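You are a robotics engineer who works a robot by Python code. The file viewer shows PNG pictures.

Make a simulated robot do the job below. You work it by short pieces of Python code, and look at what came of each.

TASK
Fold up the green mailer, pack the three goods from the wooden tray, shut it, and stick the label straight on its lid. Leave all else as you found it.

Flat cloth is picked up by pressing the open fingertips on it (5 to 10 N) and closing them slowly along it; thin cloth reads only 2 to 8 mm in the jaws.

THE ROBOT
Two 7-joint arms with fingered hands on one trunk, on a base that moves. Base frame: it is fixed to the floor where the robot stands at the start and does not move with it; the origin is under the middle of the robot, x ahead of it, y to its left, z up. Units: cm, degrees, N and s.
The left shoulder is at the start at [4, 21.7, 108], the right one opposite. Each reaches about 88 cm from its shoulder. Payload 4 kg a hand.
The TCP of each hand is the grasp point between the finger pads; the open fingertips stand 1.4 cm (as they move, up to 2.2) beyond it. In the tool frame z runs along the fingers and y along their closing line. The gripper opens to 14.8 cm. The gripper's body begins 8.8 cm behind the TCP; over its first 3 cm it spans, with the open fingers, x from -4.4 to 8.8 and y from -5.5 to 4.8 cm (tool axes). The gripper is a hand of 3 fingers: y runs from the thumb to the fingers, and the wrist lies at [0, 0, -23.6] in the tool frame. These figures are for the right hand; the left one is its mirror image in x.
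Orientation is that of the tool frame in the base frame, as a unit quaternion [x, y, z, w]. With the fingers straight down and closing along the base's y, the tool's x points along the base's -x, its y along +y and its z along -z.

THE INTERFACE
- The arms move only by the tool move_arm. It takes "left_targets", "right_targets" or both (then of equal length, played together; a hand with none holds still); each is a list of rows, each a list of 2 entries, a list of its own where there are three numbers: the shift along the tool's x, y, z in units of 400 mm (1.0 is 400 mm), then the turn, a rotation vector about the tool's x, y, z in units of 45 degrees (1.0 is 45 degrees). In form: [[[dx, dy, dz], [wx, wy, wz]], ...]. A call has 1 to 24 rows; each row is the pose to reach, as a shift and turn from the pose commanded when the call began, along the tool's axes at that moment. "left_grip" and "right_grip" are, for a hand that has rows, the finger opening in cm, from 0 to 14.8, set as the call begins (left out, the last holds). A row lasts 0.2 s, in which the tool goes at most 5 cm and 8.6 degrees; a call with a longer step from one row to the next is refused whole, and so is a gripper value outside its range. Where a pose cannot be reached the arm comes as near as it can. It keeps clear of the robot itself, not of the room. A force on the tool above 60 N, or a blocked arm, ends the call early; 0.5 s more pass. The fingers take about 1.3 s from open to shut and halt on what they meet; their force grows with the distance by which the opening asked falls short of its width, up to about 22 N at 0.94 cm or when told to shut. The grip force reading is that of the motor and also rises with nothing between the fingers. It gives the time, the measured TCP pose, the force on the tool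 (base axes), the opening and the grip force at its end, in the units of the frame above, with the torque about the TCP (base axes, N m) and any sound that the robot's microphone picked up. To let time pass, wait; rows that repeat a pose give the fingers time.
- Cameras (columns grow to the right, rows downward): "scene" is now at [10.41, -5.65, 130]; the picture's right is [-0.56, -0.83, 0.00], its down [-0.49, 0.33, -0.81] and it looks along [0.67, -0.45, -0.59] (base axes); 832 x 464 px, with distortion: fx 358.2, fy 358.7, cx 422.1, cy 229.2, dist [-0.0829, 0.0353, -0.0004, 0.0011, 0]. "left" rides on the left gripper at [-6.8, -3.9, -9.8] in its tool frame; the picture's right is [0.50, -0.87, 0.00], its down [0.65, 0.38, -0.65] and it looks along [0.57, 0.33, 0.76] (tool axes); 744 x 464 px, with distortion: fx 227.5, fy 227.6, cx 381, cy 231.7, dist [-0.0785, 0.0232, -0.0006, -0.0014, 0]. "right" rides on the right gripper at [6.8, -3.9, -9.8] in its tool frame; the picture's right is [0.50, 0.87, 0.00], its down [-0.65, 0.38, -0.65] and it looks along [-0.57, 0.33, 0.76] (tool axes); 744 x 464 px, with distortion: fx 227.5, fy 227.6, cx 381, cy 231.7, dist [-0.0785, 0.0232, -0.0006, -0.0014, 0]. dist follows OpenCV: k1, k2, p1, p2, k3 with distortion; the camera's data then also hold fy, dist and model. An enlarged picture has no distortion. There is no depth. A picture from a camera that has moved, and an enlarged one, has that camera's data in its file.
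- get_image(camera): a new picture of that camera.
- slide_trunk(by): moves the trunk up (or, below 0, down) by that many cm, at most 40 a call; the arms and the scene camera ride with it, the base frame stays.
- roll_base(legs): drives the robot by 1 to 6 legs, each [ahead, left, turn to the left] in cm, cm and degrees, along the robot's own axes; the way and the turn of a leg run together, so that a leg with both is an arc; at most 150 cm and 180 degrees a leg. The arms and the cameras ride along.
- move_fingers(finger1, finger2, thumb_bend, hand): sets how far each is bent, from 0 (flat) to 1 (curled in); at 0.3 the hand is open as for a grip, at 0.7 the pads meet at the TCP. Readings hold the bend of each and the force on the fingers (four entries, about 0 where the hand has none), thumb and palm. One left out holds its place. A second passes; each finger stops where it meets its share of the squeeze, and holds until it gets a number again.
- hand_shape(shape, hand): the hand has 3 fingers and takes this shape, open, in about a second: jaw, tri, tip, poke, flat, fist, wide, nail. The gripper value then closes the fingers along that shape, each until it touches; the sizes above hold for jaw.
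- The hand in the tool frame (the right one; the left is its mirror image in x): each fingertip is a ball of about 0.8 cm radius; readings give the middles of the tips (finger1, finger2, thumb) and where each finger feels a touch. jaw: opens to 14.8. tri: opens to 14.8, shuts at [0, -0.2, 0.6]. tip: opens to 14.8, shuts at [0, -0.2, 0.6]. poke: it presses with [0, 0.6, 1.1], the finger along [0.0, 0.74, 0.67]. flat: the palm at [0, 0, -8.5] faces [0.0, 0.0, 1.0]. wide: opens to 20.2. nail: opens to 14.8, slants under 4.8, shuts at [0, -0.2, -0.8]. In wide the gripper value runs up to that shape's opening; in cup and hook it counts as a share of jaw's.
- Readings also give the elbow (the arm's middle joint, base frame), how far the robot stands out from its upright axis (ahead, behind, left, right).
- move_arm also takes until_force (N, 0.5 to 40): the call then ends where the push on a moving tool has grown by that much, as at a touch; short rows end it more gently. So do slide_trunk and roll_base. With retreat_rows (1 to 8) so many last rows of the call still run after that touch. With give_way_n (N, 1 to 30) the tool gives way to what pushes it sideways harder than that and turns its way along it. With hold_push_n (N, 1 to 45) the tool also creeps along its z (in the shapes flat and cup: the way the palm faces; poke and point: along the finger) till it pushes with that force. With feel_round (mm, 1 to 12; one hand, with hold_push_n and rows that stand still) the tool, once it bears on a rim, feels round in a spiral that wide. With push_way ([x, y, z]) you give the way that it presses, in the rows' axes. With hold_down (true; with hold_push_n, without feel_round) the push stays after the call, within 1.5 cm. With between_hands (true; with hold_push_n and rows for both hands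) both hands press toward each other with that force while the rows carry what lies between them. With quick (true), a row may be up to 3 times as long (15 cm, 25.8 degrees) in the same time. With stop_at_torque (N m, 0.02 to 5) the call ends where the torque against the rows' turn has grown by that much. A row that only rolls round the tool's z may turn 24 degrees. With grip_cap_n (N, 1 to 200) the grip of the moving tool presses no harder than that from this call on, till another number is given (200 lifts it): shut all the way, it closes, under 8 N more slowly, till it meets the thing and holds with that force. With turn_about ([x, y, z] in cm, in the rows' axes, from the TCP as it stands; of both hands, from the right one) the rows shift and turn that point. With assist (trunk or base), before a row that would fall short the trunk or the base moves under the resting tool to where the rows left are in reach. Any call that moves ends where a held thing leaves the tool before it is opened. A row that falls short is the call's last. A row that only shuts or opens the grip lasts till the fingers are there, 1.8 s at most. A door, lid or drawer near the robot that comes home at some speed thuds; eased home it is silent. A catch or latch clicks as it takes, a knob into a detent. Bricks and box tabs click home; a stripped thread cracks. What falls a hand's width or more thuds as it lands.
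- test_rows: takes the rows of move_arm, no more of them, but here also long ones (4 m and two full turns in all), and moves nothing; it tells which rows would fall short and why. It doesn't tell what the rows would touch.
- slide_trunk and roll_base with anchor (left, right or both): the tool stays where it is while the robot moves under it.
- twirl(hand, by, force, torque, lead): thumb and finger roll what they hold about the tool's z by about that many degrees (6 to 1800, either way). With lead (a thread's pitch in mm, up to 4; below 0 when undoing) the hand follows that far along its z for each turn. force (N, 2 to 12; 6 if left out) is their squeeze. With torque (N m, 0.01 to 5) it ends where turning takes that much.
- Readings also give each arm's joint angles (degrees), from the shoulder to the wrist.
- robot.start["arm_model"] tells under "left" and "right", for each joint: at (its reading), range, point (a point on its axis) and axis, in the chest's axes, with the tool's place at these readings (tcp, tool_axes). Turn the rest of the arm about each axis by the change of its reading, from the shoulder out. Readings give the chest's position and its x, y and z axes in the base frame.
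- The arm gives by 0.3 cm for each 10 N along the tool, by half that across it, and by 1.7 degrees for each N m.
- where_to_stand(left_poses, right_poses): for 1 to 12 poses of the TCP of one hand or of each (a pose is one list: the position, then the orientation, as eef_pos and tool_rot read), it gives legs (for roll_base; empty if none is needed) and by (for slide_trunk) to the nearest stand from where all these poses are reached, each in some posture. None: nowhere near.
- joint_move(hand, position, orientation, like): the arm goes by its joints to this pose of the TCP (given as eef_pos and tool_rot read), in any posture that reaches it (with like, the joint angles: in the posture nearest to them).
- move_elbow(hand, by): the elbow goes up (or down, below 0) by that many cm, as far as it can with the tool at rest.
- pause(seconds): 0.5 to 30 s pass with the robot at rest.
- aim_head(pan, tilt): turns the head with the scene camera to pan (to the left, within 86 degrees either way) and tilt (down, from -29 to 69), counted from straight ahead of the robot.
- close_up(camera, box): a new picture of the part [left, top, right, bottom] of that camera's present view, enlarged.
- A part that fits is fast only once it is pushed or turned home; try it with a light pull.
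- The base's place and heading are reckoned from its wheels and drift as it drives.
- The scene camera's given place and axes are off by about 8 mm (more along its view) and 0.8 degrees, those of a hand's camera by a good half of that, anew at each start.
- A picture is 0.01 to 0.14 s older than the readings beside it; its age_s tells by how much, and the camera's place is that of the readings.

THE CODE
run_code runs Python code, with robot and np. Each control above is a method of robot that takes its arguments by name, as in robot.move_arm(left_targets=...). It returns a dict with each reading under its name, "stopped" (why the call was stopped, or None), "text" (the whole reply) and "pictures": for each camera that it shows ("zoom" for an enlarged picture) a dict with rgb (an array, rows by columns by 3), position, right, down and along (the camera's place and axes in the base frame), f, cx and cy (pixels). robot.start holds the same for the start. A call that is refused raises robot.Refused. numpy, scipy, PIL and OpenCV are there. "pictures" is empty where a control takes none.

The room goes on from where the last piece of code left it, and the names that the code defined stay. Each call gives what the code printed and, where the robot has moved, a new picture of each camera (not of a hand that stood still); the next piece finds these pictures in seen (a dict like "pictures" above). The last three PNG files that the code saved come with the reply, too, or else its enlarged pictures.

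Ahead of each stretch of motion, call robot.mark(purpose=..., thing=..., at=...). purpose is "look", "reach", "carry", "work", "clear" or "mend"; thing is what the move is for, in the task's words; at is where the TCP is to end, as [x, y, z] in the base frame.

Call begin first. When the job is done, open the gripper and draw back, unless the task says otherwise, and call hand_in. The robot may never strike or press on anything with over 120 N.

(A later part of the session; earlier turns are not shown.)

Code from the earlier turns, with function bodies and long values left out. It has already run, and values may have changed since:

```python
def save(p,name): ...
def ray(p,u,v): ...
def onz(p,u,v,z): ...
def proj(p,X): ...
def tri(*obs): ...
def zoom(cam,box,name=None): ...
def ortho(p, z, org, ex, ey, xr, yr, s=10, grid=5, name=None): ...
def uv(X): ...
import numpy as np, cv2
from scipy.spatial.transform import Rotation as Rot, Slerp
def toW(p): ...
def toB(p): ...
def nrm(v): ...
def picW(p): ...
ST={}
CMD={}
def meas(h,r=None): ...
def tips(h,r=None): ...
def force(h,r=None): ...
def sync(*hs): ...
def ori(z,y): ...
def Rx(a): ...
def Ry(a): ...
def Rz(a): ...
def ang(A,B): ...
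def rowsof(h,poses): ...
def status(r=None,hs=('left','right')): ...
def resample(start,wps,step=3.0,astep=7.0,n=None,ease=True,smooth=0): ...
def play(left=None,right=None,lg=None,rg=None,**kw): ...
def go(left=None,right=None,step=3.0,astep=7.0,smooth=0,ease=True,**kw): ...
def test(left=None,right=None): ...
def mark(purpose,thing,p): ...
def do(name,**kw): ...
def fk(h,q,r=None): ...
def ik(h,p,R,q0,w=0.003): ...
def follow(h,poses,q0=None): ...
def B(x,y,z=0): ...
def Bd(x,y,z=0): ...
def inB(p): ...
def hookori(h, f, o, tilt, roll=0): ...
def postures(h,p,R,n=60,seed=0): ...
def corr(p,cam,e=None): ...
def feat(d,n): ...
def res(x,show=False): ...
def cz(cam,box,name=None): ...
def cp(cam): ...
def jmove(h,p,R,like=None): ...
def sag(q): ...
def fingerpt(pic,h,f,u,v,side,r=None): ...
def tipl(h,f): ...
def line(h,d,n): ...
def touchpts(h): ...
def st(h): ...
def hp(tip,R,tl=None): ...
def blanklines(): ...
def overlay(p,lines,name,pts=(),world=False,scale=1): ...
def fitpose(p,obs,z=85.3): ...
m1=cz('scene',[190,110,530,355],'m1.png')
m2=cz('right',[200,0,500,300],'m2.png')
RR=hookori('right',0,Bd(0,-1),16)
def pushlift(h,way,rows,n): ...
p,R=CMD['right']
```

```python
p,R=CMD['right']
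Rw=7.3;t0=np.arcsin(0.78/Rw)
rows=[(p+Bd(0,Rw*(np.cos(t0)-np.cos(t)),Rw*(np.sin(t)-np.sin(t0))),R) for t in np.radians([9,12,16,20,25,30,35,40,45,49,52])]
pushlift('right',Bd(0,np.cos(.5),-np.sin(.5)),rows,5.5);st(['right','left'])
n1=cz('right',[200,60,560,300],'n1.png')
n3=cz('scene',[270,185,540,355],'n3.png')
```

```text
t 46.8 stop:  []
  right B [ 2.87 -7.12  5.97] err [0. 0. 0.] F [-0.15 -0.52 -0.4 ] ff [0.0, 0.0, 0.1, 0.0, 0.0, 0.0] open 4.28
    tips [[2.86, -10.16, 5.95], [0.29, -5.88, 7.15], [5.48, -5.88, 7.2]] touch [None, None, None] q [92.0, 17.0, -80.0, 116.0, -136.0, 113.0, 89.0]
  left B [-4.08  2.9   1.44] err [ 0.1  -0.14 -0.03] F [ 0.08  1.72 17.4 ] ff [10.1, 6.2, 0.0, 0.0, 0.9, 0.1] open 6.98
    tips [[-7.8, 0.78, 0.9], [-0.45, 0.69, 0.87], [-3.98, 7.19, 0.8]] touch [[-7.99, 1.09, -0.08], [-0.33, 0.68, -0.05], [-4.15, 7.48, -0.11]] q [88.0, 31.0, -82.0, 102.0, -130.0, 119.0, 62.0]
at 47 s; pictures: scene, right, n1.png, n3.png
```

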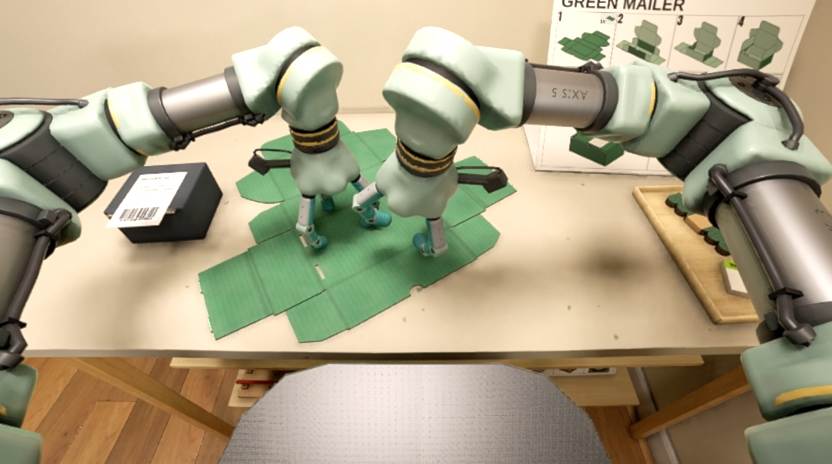

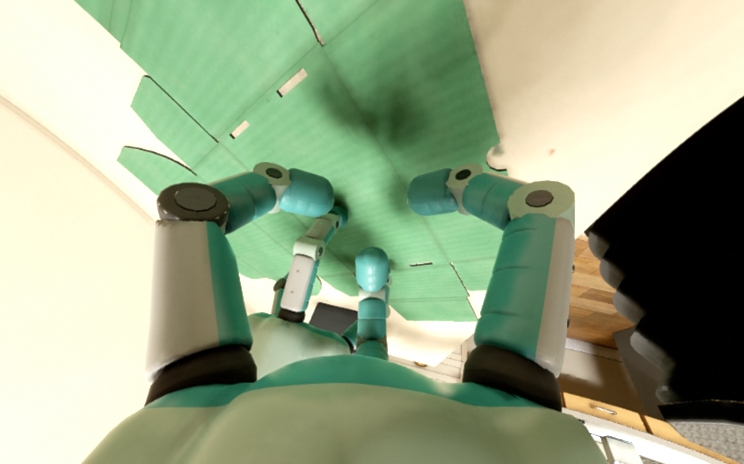

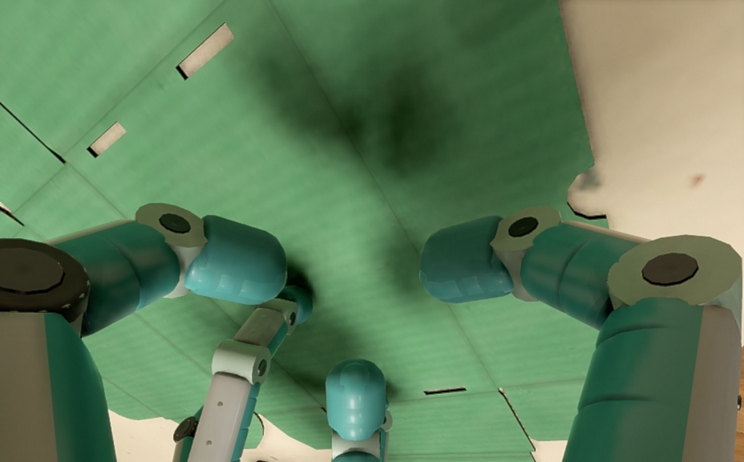

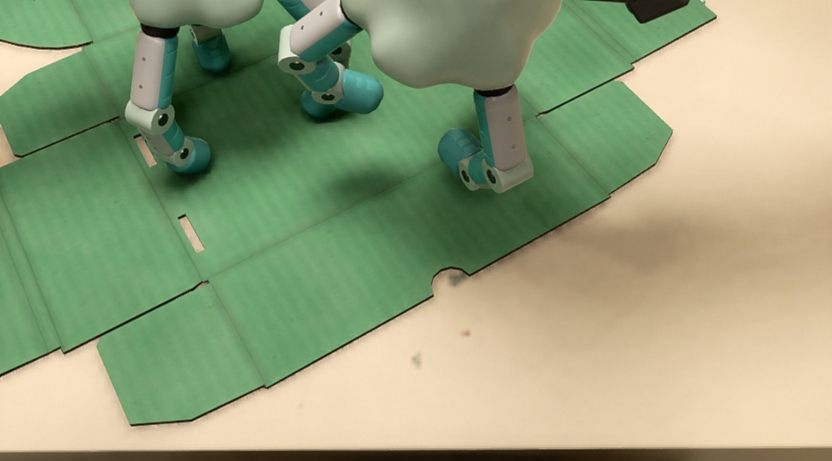

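```python
mark('mend','front wall of the green mailer',B(-3,-12,1))
go(right=[hp(B(0,-14.5,4.0),RR),hp(B(-3,-15.3,1.8),RR),hp(B(-3,-15.3,1.15),RR)],step=2.2,smooth=1);st('right')
mark('work','front wall of the green mailer',B(-3,-8,7))
play(right=line('right',[0,0,-1.2],7),until_force=3);st('right')
p,R=CMD['right']
pushlift('right',Bd(0,1,0),[(p+[0,0,-0.05],R)]*7,10);st(['right','left'])
def arcseg(h,inw,Rw,ta,ts,n):
    p,R=CMD[h];inw=nrm(inw);up=np.array([0,0,1.]);ta=np.radians(ta);ts=np.radians(ts)
    rows=[(p+inw*Rw*(np.cos(ta)-np.cos(t))+up*Rw*(np.sin(t)-np.sin(ta)),R) for t in ts]
    tm=(ta+ts[-1])/2
    return pushlift(h,inw*np.cos(tm)-up*np.sin(tm),rows,n)
z0=inB(tips('right'))[0][2]
ta=0
for ts in ([0.5,1.5,3,5,8,11,14],[17,21,25,29,32],[36,40,45,50,55,59]):
    arcseg('right',Bd(0,1),7.3,ta,ts,10);st('right')
    ta=np.degrees(np.arcsin(np.clip((inB(tips('right'))[0][2]-z0)/7.3,0,1)));print('angle',ta)
    ta=ts[-1]
    if ST['r']['right_finger forces'][0]<2: break
n3=cz('scene',[270,185,540,355],'n3.png')
```

```text
t 48.6 stop:  []
  right B [ -2.97 -12.18   1.21] err [0.06 0.04 0.04] F [ 0.45 -0.23  0.  ] ff [0.0, 0.0, 0.1, 0.0, 0.0, 0.0] open 4.28
    tips [[-2.98, -15.22, 1.23], [-5.55, -10.93, 2.37], [-0.36, -10.93, 2.43]] touch [None, None, None] q [87.0, 11.0, -84.0, 128.0, -144.0, 116.0, 103.0]
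t 50.4 stop: stopped in row 7 (right hand): the force on the tool changed by as much as was asked; the  []
  right B [ -3.09 -12.16   0.46] err [0. 0. 0.] F [-0.73 -0.44  1.2 ] ff [1.5, 0.0, 0.1, 0.0, 0.1, 0.0] open 4.3
    tips [[-3.12, -15.2, 0.48], [-5.67, -10.9, 1.62], [-0.48, -10.92, 1.67]] touch [[-3.09, -15.25, -0.34], None, None] q [86.0, 11.0, -84.0, 127.0, -144.0, 116.0, 104.0]
t 52.4 stop:  []
  right B [ -2.98 -11.23   0.68] err [0. 0. 0.] F [ 0.73 -6.68  5.9 ] ff [10.3, 0.1, 0.0, 0.0, 0.0, 0.1] open 4.39
    tips [[-2.94, -14.58, 0.46], [-5.56, -9.98, 1.85], [-0.37, -9.96, 1.88]] touch [[-3.11, -14.14, -0.17], None, None] q [86.0, 11.0, -84.0, 125.0, -143.0, 115.0, 102.0]
  left B [-4.09  2.81  1.43] err [ 0.08 -0.23 -0.04] F [-0.48  1.65 15.9 ] ff [9.5, 5.5, 0.1, 0.1, 1.3, 0.1] open 6.96
    tips [[-7.78, 0.81, 0.88], [-0.47, 0.68, 0.86], [-4.01, 7.1, 0.8]] touch [[-7.92, 0.85, -0.07], [-0.27, 0.72, -0.01], [-4.1, 7.42, -0.0]] q [88.0, 31.0, -82.0, 102.0, -130.0, 119.0, 62.0]
t 54.4 stop:  []
  right B [ -2.99 -10.58   2.14] err [0. 0. 0.] F [ 0.24 -0.19 -0.6 ] ff [0.0, 0.1, 0.2, 0.0, 0.0, 0.0] open 4.17
    tips [[-2.92, -13.56, 2.2], [-5.57, -9.33, 3.32], [-0.38, -9.32, 3.35]] touch [None, None, None] q [88.0, 11.0, -83.0, 124.0, -142.0, 115.0, 101.0]
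angle 13.747614564317356
at 54 s; pictures: scene, right, n3.png
```

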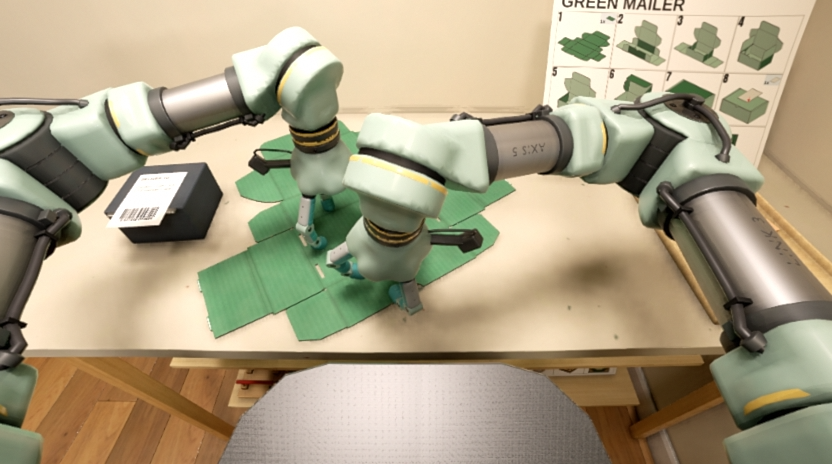

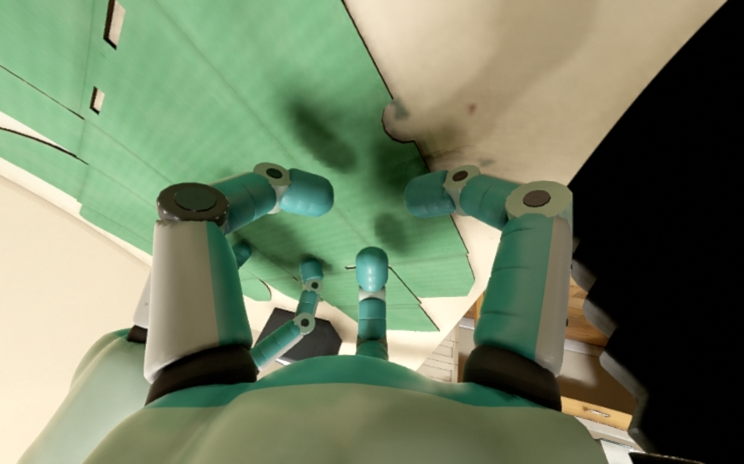

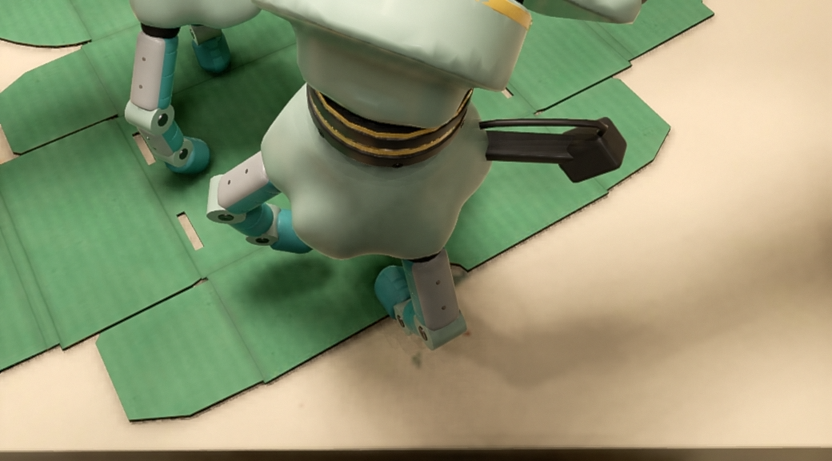

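```python
m1=cz('scene',[190,110,530,362],'m1.png')
overlay(m1,blanklines(),'m1o.png',scale=1.5)
full=cp('scene')
g=cv2.cvtColor(full['rgb'],cv2.COLOR_RGB2GRAY).astype(float)
E=[]
for u in range(120,760,40):
    col=g[335:362,u-3:u+4].mean(1);d=np.diff(col);i=np.argmin(d);E.append(onz(full,u,335+i+0.5,84.97))
E=np.array(E);print(E[:,:2].T)
```

```text
[[-38.54 -33.25 -27.8  -22.53 -17.3  -12.18  -7.1   -2.09   2.91   7.93  12.99  18.08  23.31  28.6   33.89  39.26]
 [ 28.29  28.5   28.34  28.45  28.42  28.5   28.42  28.45  28.57  28.53  28.6   28.5   28.65  28.66  28.54  28.57]]
at 54 s; pictures: m1.png, m1o.png
```

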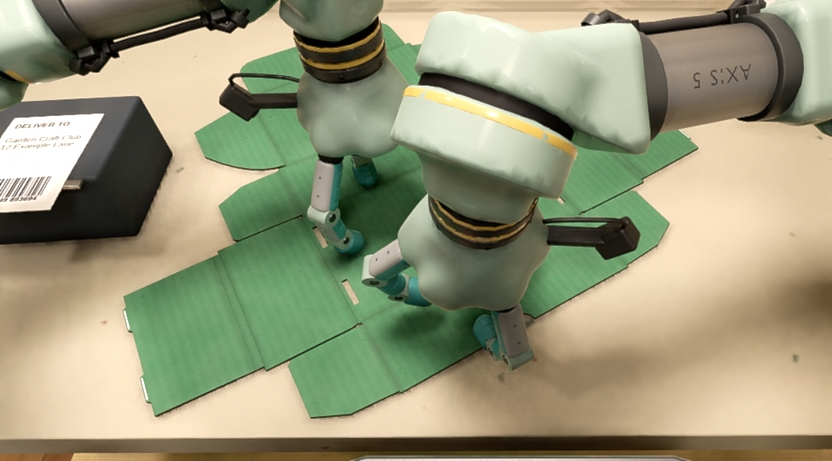

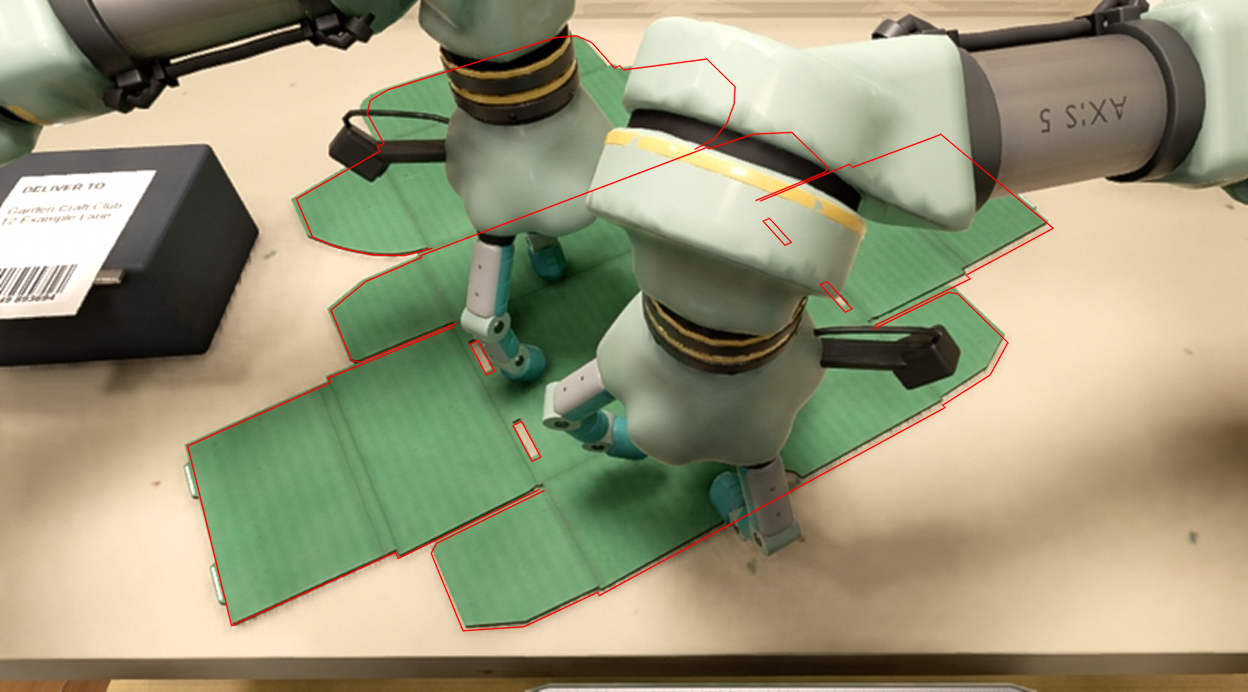

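```python
BX={'c':np.array([-7.65,49.0,85.3]),'a':32.4}
def carry(h,c1,a1,dz=0,n=12):
    # poses that move the blank (held by hand h) to centre c1, angle a1
    p,R=CMD[h];c0=BX['c'];a0=BX['a'];c1=np.array([c1[0],c1[1],c0[2]]);out=[]
    for i in range(1,n+1):
        s=i/n;s=s*s*(3-2*s)*0.6+0.4*s;Q=Rz((a1-a0)*s)
        out.append((c0+(c1-c0)*s+Q@(p-c0)+[0,0,dz*min(1,2*s)],Q@R))
    return out
Lr=carry('left',(0,49),0,dz=0.1,n=14)
Rst=hookori('right',0,[np.cos(np.radians(-25)),np.sin(np.radians(-25)),0],45)
Rr=resample(CMD['right'],[(CMD['right'][0]+[3,0,4],CMD['right'][1]),(np.array([24,46,95.]),Rst)],n=14,smooth=1)
print(test(left=Lr,right=Rr)); print(follow('right',Rr),follow('left',Lr))
mark('work','green mailer',Lr[-1][0])
play(left=Lr,right=Rr,rg=8.0)
BX={'c':np.array([0,49.0,85.3]),'a':0}
st(['left','right'])
m1=cz('scene',[230,110,600,362]);overlay(m1,blanklines(),'m1o.png',scale=1.5)
```

```text
every row is in reach
left fingertips at the last pose, as now bent (base frame): [[71.2, -46.4, 85.4], [71.7, -54.0, 85.4], [77.9, -49.7, 85.4]]
right fingertips at the last pose, as now bent (base frame): [[70.1, -81.0, 93.7], [68.7, -77.1, 96.7], [73.6, -78.8, 96.7]]
(array([ 69.59,  72.16, -57.12, 117.54, -92.93,  73.8 ,  16.04]), np.float64(0.0008924694504586762)) (array([  91.83,   16.71,  -87.72,   87.65, -125.66,  113.77,   32.16]), np.float64(0.00016381250591857092))
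t 58.5 stop:  []
  left B [-3.99  2.69  1.36] err [ 0.14 -0.15 -0.21] F [-6.22 -1.76 15.  ] ff [6.8, 3.1, 0.0, 0.1, 5.3, 0.0] open 6.94
    tips [[-8.24, 0.43, 0.69], [-0.78, 0.67, 0.91], [-3.89, 6.84, 0.85]] touch [[-8.24, 0.29, -0.1], [-0.59, 0.99, -0.1], [-3.73, 7.11, -0.04]] q [92.0, 17.0, -88.0, 89.0, -125.0, 114.0, 33.0]
  right B [23.94 -2.94  9.71] err [-0.06  0.06  0.01] F [ 0.52 -0.76 -0.5 ] ff [0.0, 0.0, 0.0, 0.0, 0.1, 0.0] open 7.94
    tips [[26.62, -4.18, 5.86], [20.38, -5.7, 10.93], [23.76, 1.74, 10.99]] touch [None, None, None] q [70.0, 72.0, -56.0, 118.0, -94.0, 75.0, 17.0]
at 58 s; pictures: scene, right, left, m1o.png
```

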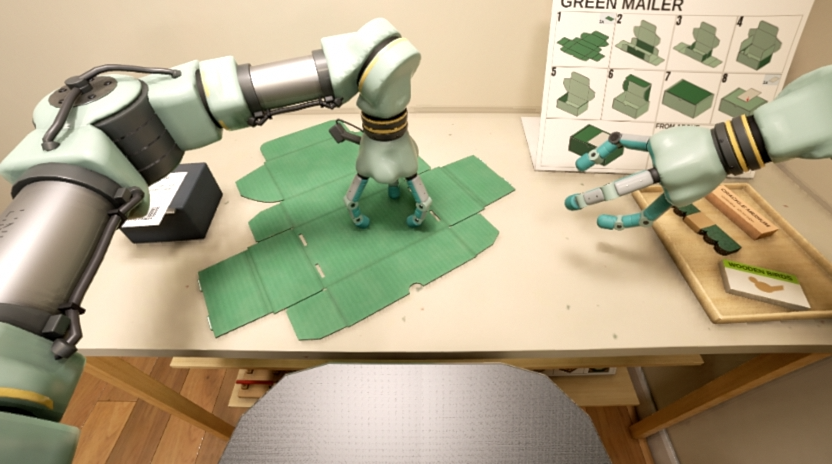

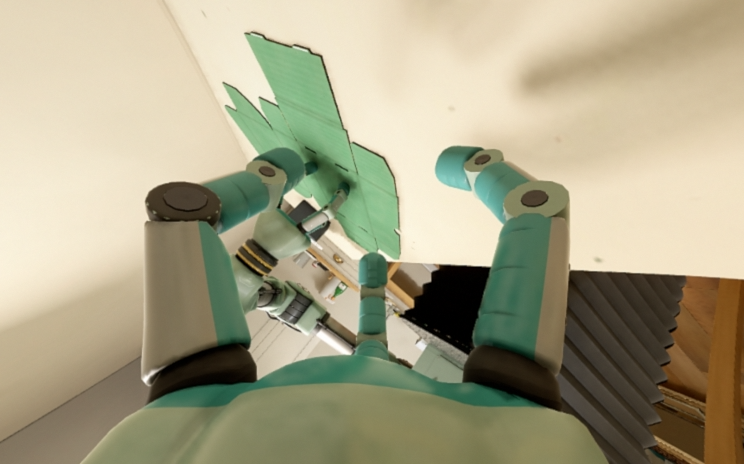

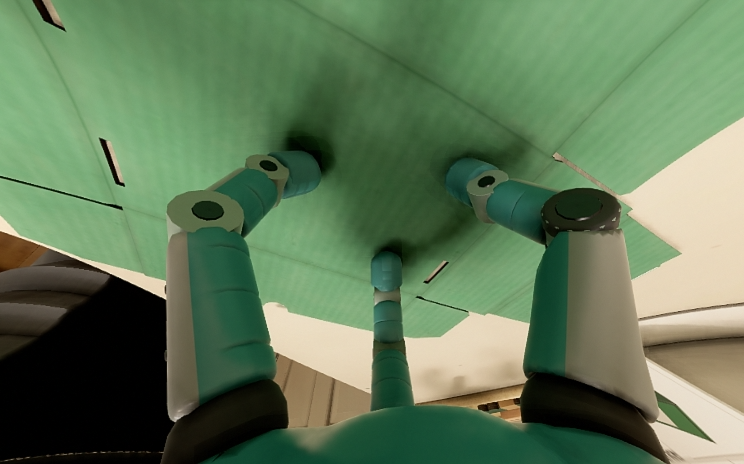

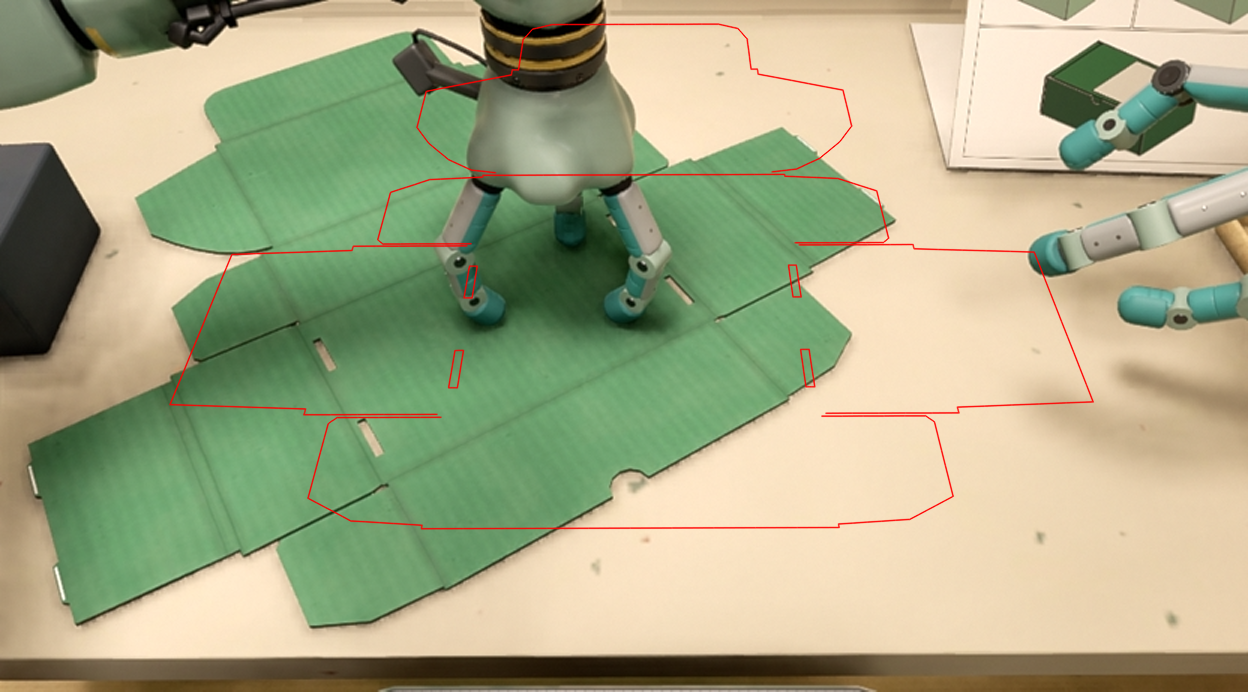

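```python
BX={'c':np.array([-7.65,49.0,85.3]),'a':32.4}
sync('left');p,R=CMD['left']
RL=ori([0,0,-1],Bd(0,-1))
mark('mend','green mailer',B(-3,-2.7,1.4))
go(left=[(p+[0,0,1.6],R),(B(-3,-2.7,3.0),RL),(B(-3,-2.7,2.2),RL)],lg=13.0,step=1.8,astep=6,smooth=1);st('left')
play(left=[CMD['left']]*5,hold_push_n=6);st('left')
mark('work','green mailer',[-3,46.3,86.7])
Lr=carry('left',(0,49),0,n=14)
play(left=Lr,hold_push_n=6)
BX={'c':np.array([0,49.0,85.3]),'a':0}
st('left')
m1=cz('scene',[230,110,600,362]);overlay(m1,blanklines(),'m1o.png',scale=1.5)
```

```text
t 60.5 stop:  []
  left B [-2.92 -2.7   1.58] err [ 0.08 -0.   -0.62] F [ 0.51  0.49 -0.1 ] ff [0.0, 0.0, 0.0, 0.0, 0.1, 0.1] open 12.86
    tips [[-9.27, -6.24, 0.88], [3.33, -6.35, 1.1], [-2.87, 4.61, 1.0]] touch [None, None, None] q [88.0, 28.0, -81.0, 110.0, -130.0, 120.0, 73.0]
t 62.0 stop:  []
  left B [-3.   -2.64  1.49] err [0. 0. 0.] F [1.4  1.44 7.  ] ff [5.2, 0.0, 0.0, 0.0, 1.8, 0.0] open 13.02
    tips [[-9.3, -6.41, 0.93], [3.25, -6.29, 0.96], [-2.95, 4.67, 0.89]] touch [[-9.85, -6.5, 0.06], None, [-2.92, 5.05, 0.05]] q [88.0, 28.0, -82.0, 110.0, -130.0, 120.0, 73.0]
t 65.4 stop:  []
  left B [-2.92 -2.83  1.38] err [0. 0. 0.] F [-1.87 -1.51  5.7 ] ff [4.6, 0.0, 0.0, 0.0, 1.1, 0.0] open 12.97
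    tips [[-9.19, -6.66, 0.82], [3.36, -6.43, 0.88], [-2.94, 4.48, 0.76]] touch [[-9.72, -6.51, -0.02], None, [-2.89, 4.79, 0.09]] q [91.0, 19.0, -87.0, 102.0, -126.0, 114.0, 46.0]
at 65 s; pictures: scene, left, m1o.png
```

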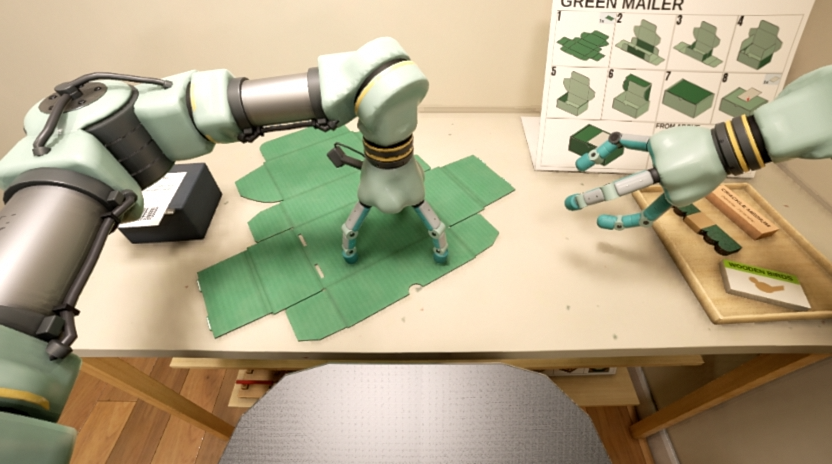

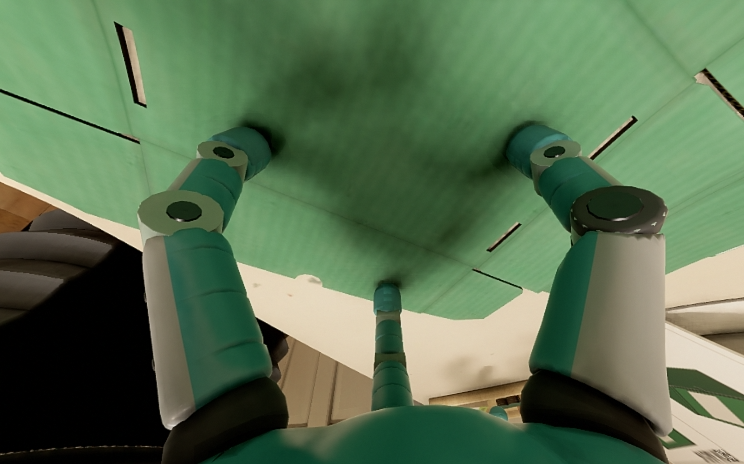

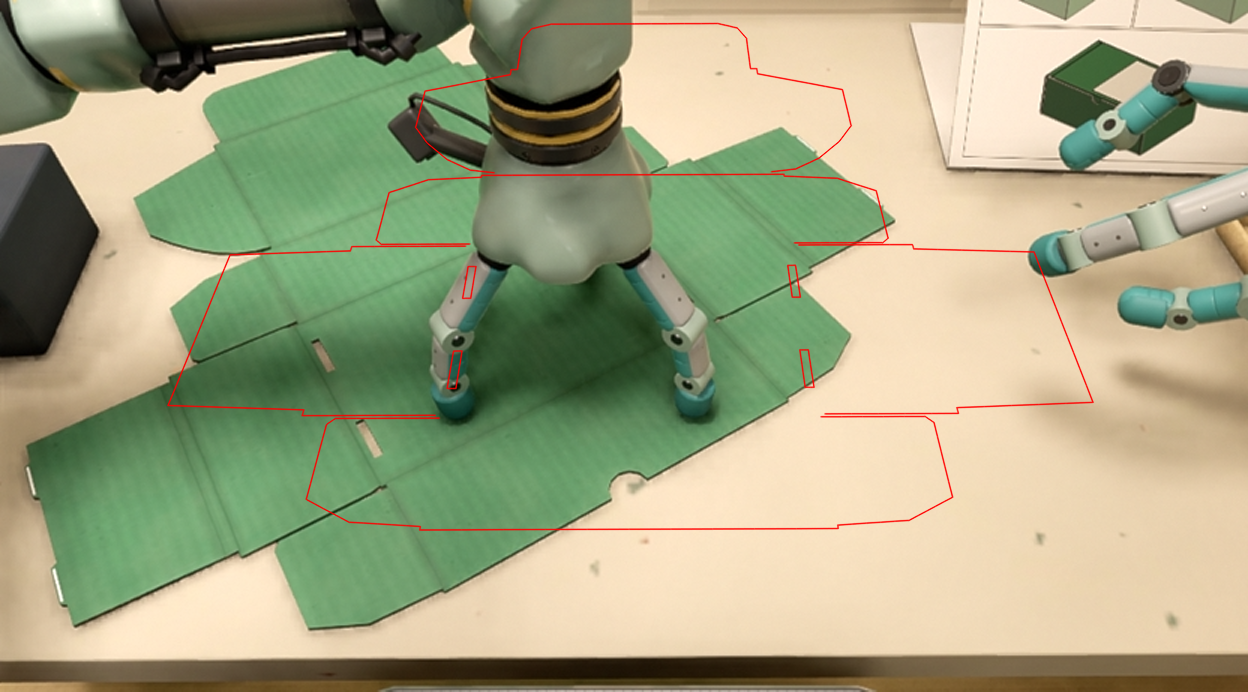

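```python
BX={'c':np.array([-7.65,49.0,85.3]),'a':32.4}
sync('left');p,R=CMD['left']
RL=Rz(32.4)@Ry(0.5)@ori([0,0,-1],[0,-1,0])
mark('mend','green mailer',B(-2.3,-2.3,1.4))
go(left=[(p+[0,0,1.4],R),(B(-2.3,-2.3,2.7),RL),(B(-2.3,-2.3,2.2),RL)],lg=14.8,step=1.8,astep=6,smooth=1);st('left')
play(left=[CMD['left']]*5,hold_push_n=7);st('left')
print(ST['r']['left_fingertips'],ST['r'].get('left_touch'))
```

```text
t 67.5 stop:  []
  left B [-2.3  -2.01  1.94] err [ 0.    0.29 -0.26] F [-0.52  0.15 -0.5 ] ff [0.0, 0.0, 0.1, 0.0, 0.0, 0.0] open 14.76
    tips [[-9.47, -6.02, 1.41], [4.72, -6.15, 1.33], [-2.2, 6.18, 1.33]] touch [None, None, None] q [89.0, 27.0, -83.0, 108.0, -129.0, 119.0, 72.0]
t 69.1 stop:  []
  left B [-2.14 -2.21  1.31] err [0. 0. 0.] F [0.65 1.14 8.2 ] ff [3.5, 2.3, 0.0, 0.0, 2.1, 0.0] open 14.81
    tips [[-9.39, -6.25, 0.69], [5.09, -6.38, 0.73], [-2.03, 6.05, 0.72]] touch [[-9.42, -6.25, 0.1], [4.96, -6.32, 0.17], [-2.07, 5.94, 0.14]] q [88.0, 27.0, -83.0, 108.0, -130.0, 118.0, 72.0]
[[-7.2, 4.12, 0.59], [7.28, 4.1, 0.59], [0.03, -8.26, 0.62]] [[-7.24, 4.12, 1.18], [7.14, 4.04, 1.15], [-0.01, -8.14, 1.2]]
at 69 s; pictures: scene, left
```

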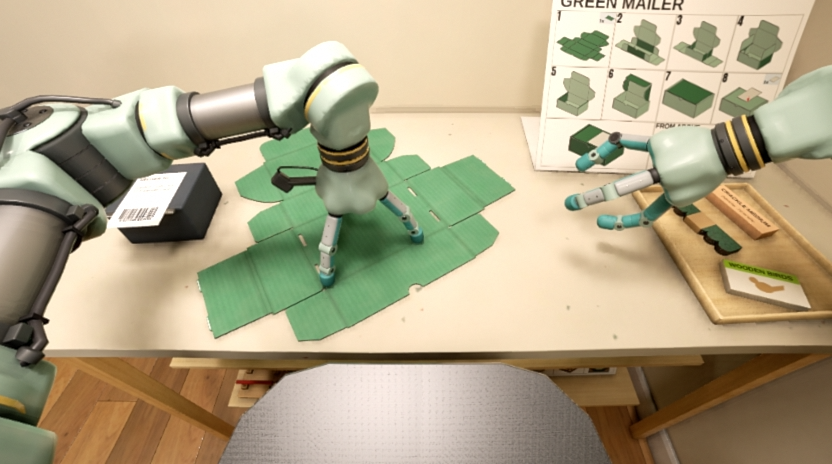

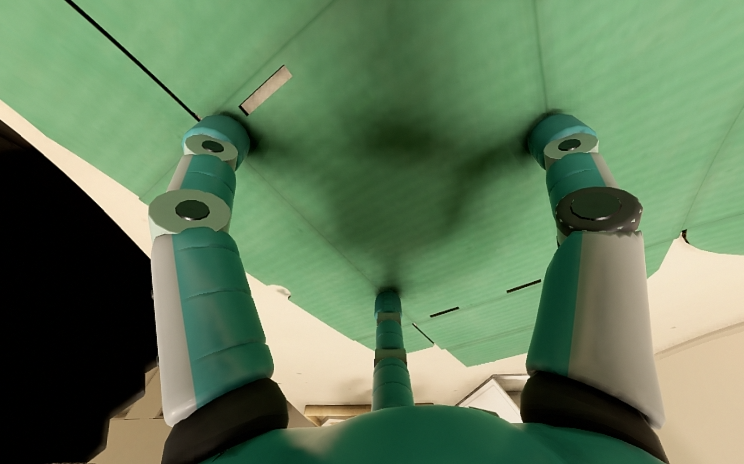

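```python
mark('work','green mailer',[-2.2,46.8,86.6])
Lr=carry('left',(0,49),0,n=14)
play(left=Lr[:5],hold_push_n=7)
s_=5/14;s_=s_*s_*(3-2*s_)*0.6+0.4*s_
BX={'c':np.array([-7.65*(1-s_),49.0,85.3]),'a':32.4*(1-s_)}
st('left')
m1=cz('scene',[190,110,600,362]);overlay(m1,blanklines(),'m1o.png',scale=1.2)
```

```text
t 70.7 stop:  []
  left B [-2.51 -2.16  1.34] err [0. 0. 0.] F [-1.08 -0.33  7.9 ] ff [2.9, 2.7, 0.1, 0.1, 2.6, 0.1] open 14.82
    tips [[-9.6, -6.3, 0.73], [4.52, -6.26, 0.76], [-2.56, 6.07, 0.74]] touch [[-9.53, -6.35, 0.1], [4.55, -6.22, 0.12], [-2.46, 5.97, 0.17]] q [90.0, 24.0, -84.0, 106.0, -128.0, 117.0, 65.0]
at 71 s; pictures: scene, left, m1o.png
```

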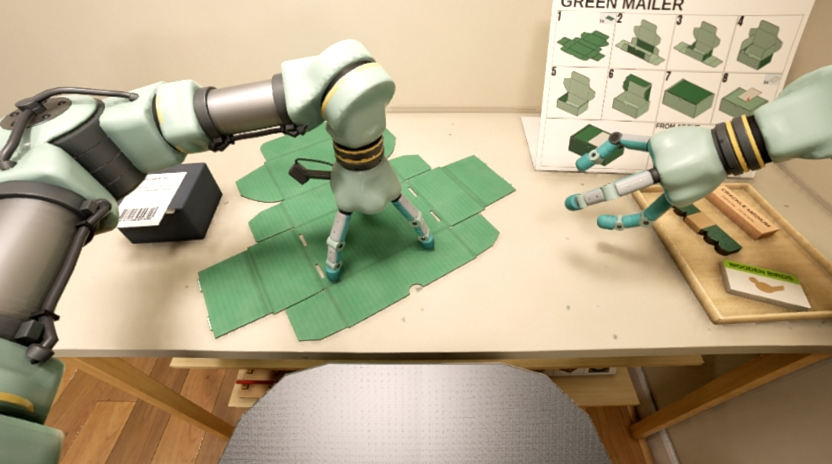

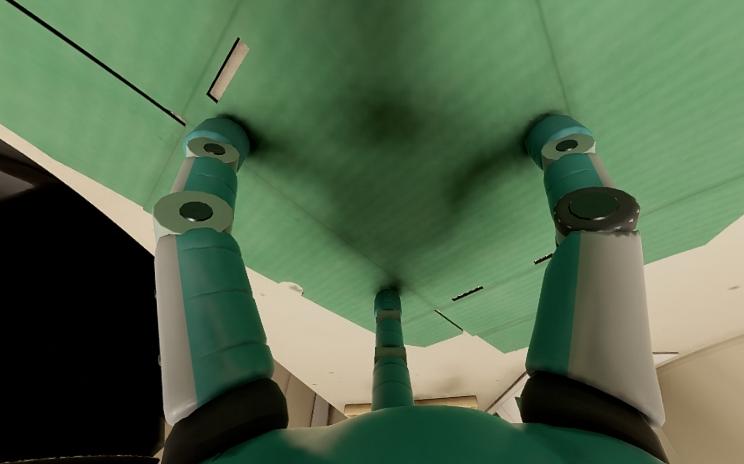

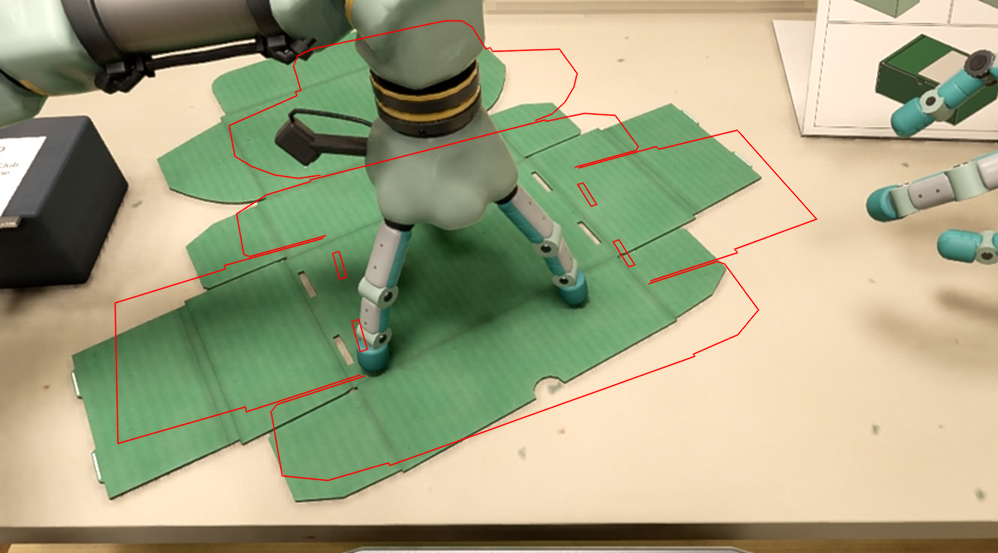

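```python
BX={'c':np.array([-7.65,49.0,85.3]),'a':32.4}
m1=cz('scene',[100,110,530,362],'m1.png')
print(ST['r']['left_moment'])
overlay(m1,blanklines(),'m1o.png',scale=1.5)
```

```text
[0.02, 0.03, 0.18]
at 71 s; pictures: m1.png, m1o.png
```

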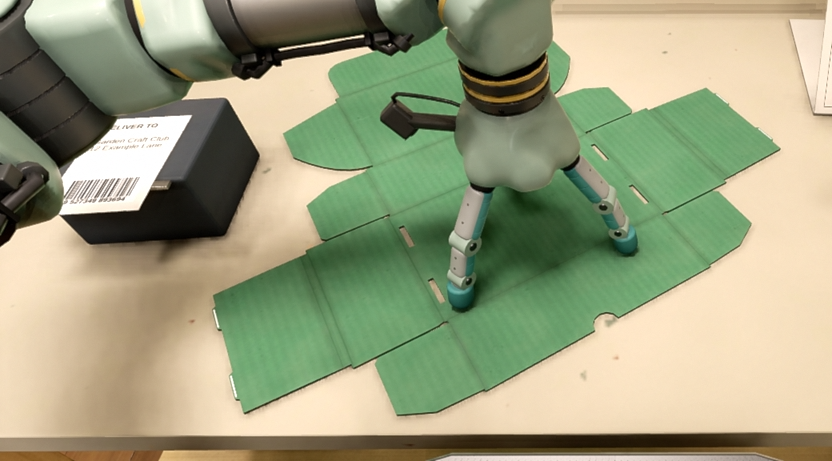

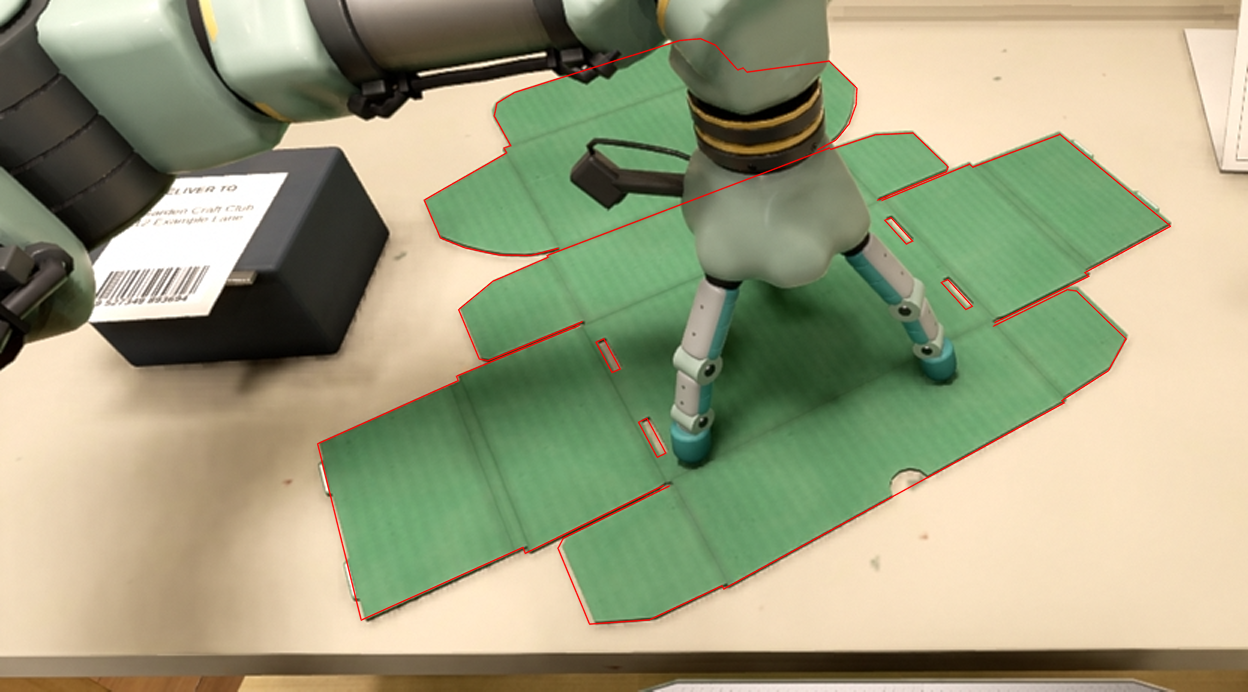

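```python
print('disp',onz(m1,225,236,84.95),onz(m1,259,156,84.95),onz(m1,90,243,84.95))
TLN={'right':np.array([2.58,1.46,-0.83]),'left':np.array([-2.56,1.48,-0.8])}
def hook(h,tip,R): return (np.array(tip)-R@TLN[h],R)
RLn=hookori('left',0,Bd(-1,1),15); RRn=hookori('right',0,Bd(1,-1),15)
fw=np.array([0,4.0,0])
sync();p,R=CMD['left']
tl_=hook('left',B(-18.0,8.0,2.6)+fw,RLn); tr_=hook('right',B(18.0,-8.0,2.6)+fw,RRn)
Lr=resample(CMD['left'],[(p+[0,0,2],R),(0.5*(p+tl_[0])+[0,0,3],Slerp([0,1],Rot.from_matrix([R,RLn]))(.5).as_matrix()),tl_],n=13,smooth=1)
Rr=resample(CMD['right'],[tr_],n=13)
print(test(left=Lr,right=Rr)); q,e=follow('left',Lr);print(q,e,fk('left',q)[2][3]);q,e=follow('right',Rr);print(q,e,fk('right',q)[2][3])
mark('reach','green mailer',hook('left',B(-17.55,7.55,0.45),RLn)[0])
play(left=Lr[:3],right=Rr[:3],rg=4.4)
do('hand_shape',shape='nail',hand='left')
play(left=Lr[3:],right=Rr[3:],lg=4.4)
r=do('roll_base',legs=[[-4,0,0]]);sync();print(r['robot x, y, heading'],toW(r['robot x, y, heading'][:2]+[0]))
st(['left','right']);print(r['left_fingertips'],r['right_fingertips'])
m1=cz('scene',[150,110,560,362]);overlay(m1,blanklines(),'m1o.png',scale=1.5)
```

```text
disp [-34.71  46.93  84.95] [-35.66  57.6   84.95] [-46.55  46.16  84.95]
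every row is in reach
left fingertips at the last pose, as now bent (base frame): [[70.4, -22.7, 84.8], [62.0, -33.7, 88.0], [76.1, -35.4, 87.9]]
right fingertips at the last pose, as now bent (base frame): [[79.3, -66.8, 86.2], [76.0, -59.4, 88.0], [84.3, -60.3, 88.1]]
[  91.67   50.98  -86.92   97.03 -108.52  103.8   -28.89] 0.0004670927890608143 [-48.01  29.43 108.52]
[  88.94   27.94  -82.69   85.15 -116.74   99.31    9.06] 0.00032579691518256514 [ 36.28  37.64 107.48]
[18.71, -59.4, 6.0] [-0.37 -3.94  0.  ]
t 77.8 stop:  []
  left B [-15.51   5.77   2.  ] err [0. 0. 0.] F [0.28 0.03 0.2 ] ff [0.1, 0.0, 0.1, 0.0, 0.0, 0.0] open 4.28
    tips [[-17.77, 8.01, 2.07], [-16.43, 3.08, 3.28], [-12.82, 6.67, 3.21]] touch [None, None, None] q [92.0, 51.0, -88.0, 98.0, -108.0, 103.0, -28.0]
  right B [15.83 -5.75  2.66] err [0. 0. 0.] F [ 1.14  0.63 -0.6 ] ff [0.0, 0.1, 0.1, 0.0, 0.1, 0.1] open 4.24
    tips [[18.05, -7.97, 2.68], [13.08, -6.78, 3.87], [16.8, -3.11, 3.79]] touch [None, None, None] q [89.0, 29.0, -82.0, 86.0, -117.0, 100.0, 10.0]
[[-2.63, 1.55, -0.89], [2.61, 1.44, -0.9], [0.05, -2.96, -0.85]] [[2.63, 1.5, -0.84], [-2.62, 1.59, -0.85], [0.01, -2.93, -0.78]]
at 78 s; pictures: scene, right, left, m1o.png
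```

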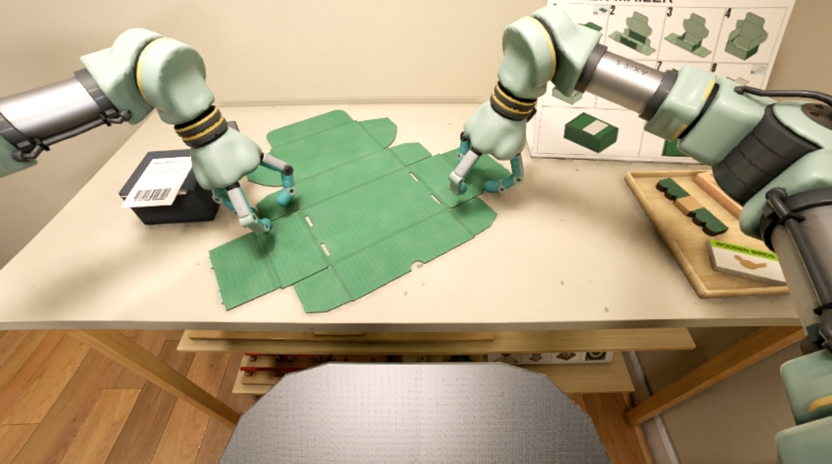

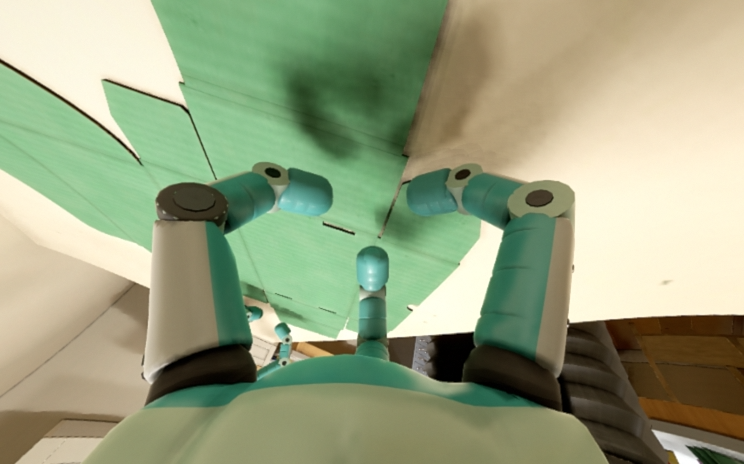

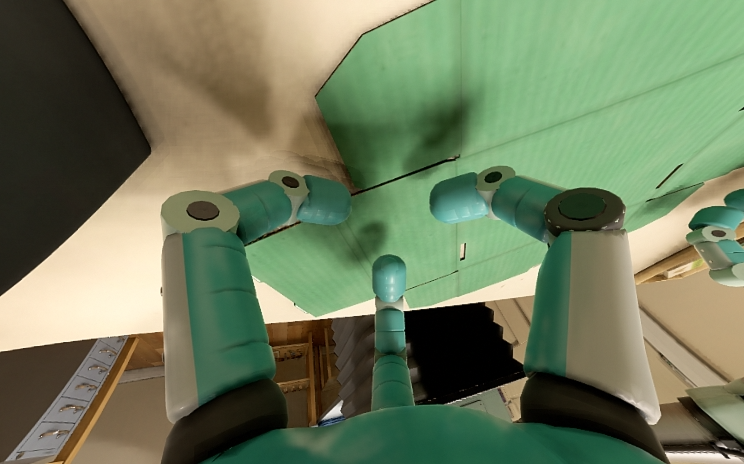

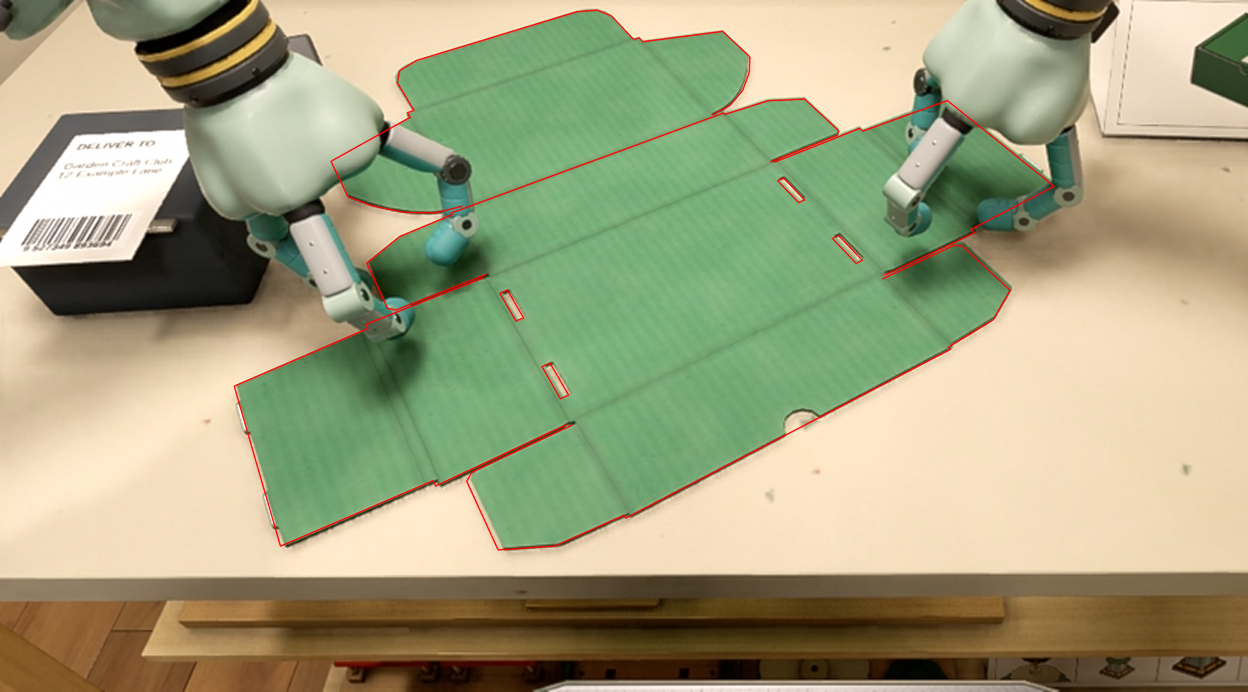

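```python
TLN={'right':np.array([2.6,1.48,-0.83]),'left':np.array([-2.6,1.5,-0.85])}
def two(z,d): return hook('left',B(-16.81-d,6.82+d,z),RLn),hook('right',B(16.81+d,-6.82-d,z),RRn)
seq=[two(1.7,1.1),two(1.1,1.1),two(0.7,1.1),two(0.5,1.1),two(0.42,1.05),two(0.42,0.85),two(0.42,0.7),two(0.42,0.7)]
play(left=[a for a,b in seq],right=[b for a,b in seq],until_force=10);st(['left','right'])
```

```text
t 79.8 stop:  []
  left B [-15.28   5.31   0.42] err [ 0.03 -0.01  0.04] F [ 0.61 -0.36  0.8 ] ff [0.3, 0.0, 0.0, 0.1, 0.0, 0.0] open 4.28
    tips [[-17.54, 7.54, 0.5], [-16.2, 2.61, 1.68], [-12.59, 6.21, 1.63]] touch [[-17.49, 7.56, -0.31], None, None] q [90.0, 51.0, -88.0, 99.0, -109.0, 101.0, -26.0]
  right B [15.5 -5.5  0.4] err [ 0.2  -0.16  0.01] F [ 0.58 -0.72  2.6 ] ff [1.9, 0.1, 0.1, 0.0, 0.1, 0.0] open 4.24
    tips [[17.7, -7.79, 0.49], [12.75, -6.53, 1.61], [16.46, -2.85, 1.52]] touch [[17.57, -7.69, -0.33], None, None] q [87.0, 28.0, -82.0, 86.0, -118.0, 98.0, 11.0]
at 80 s; pictures: scene, right, left
```

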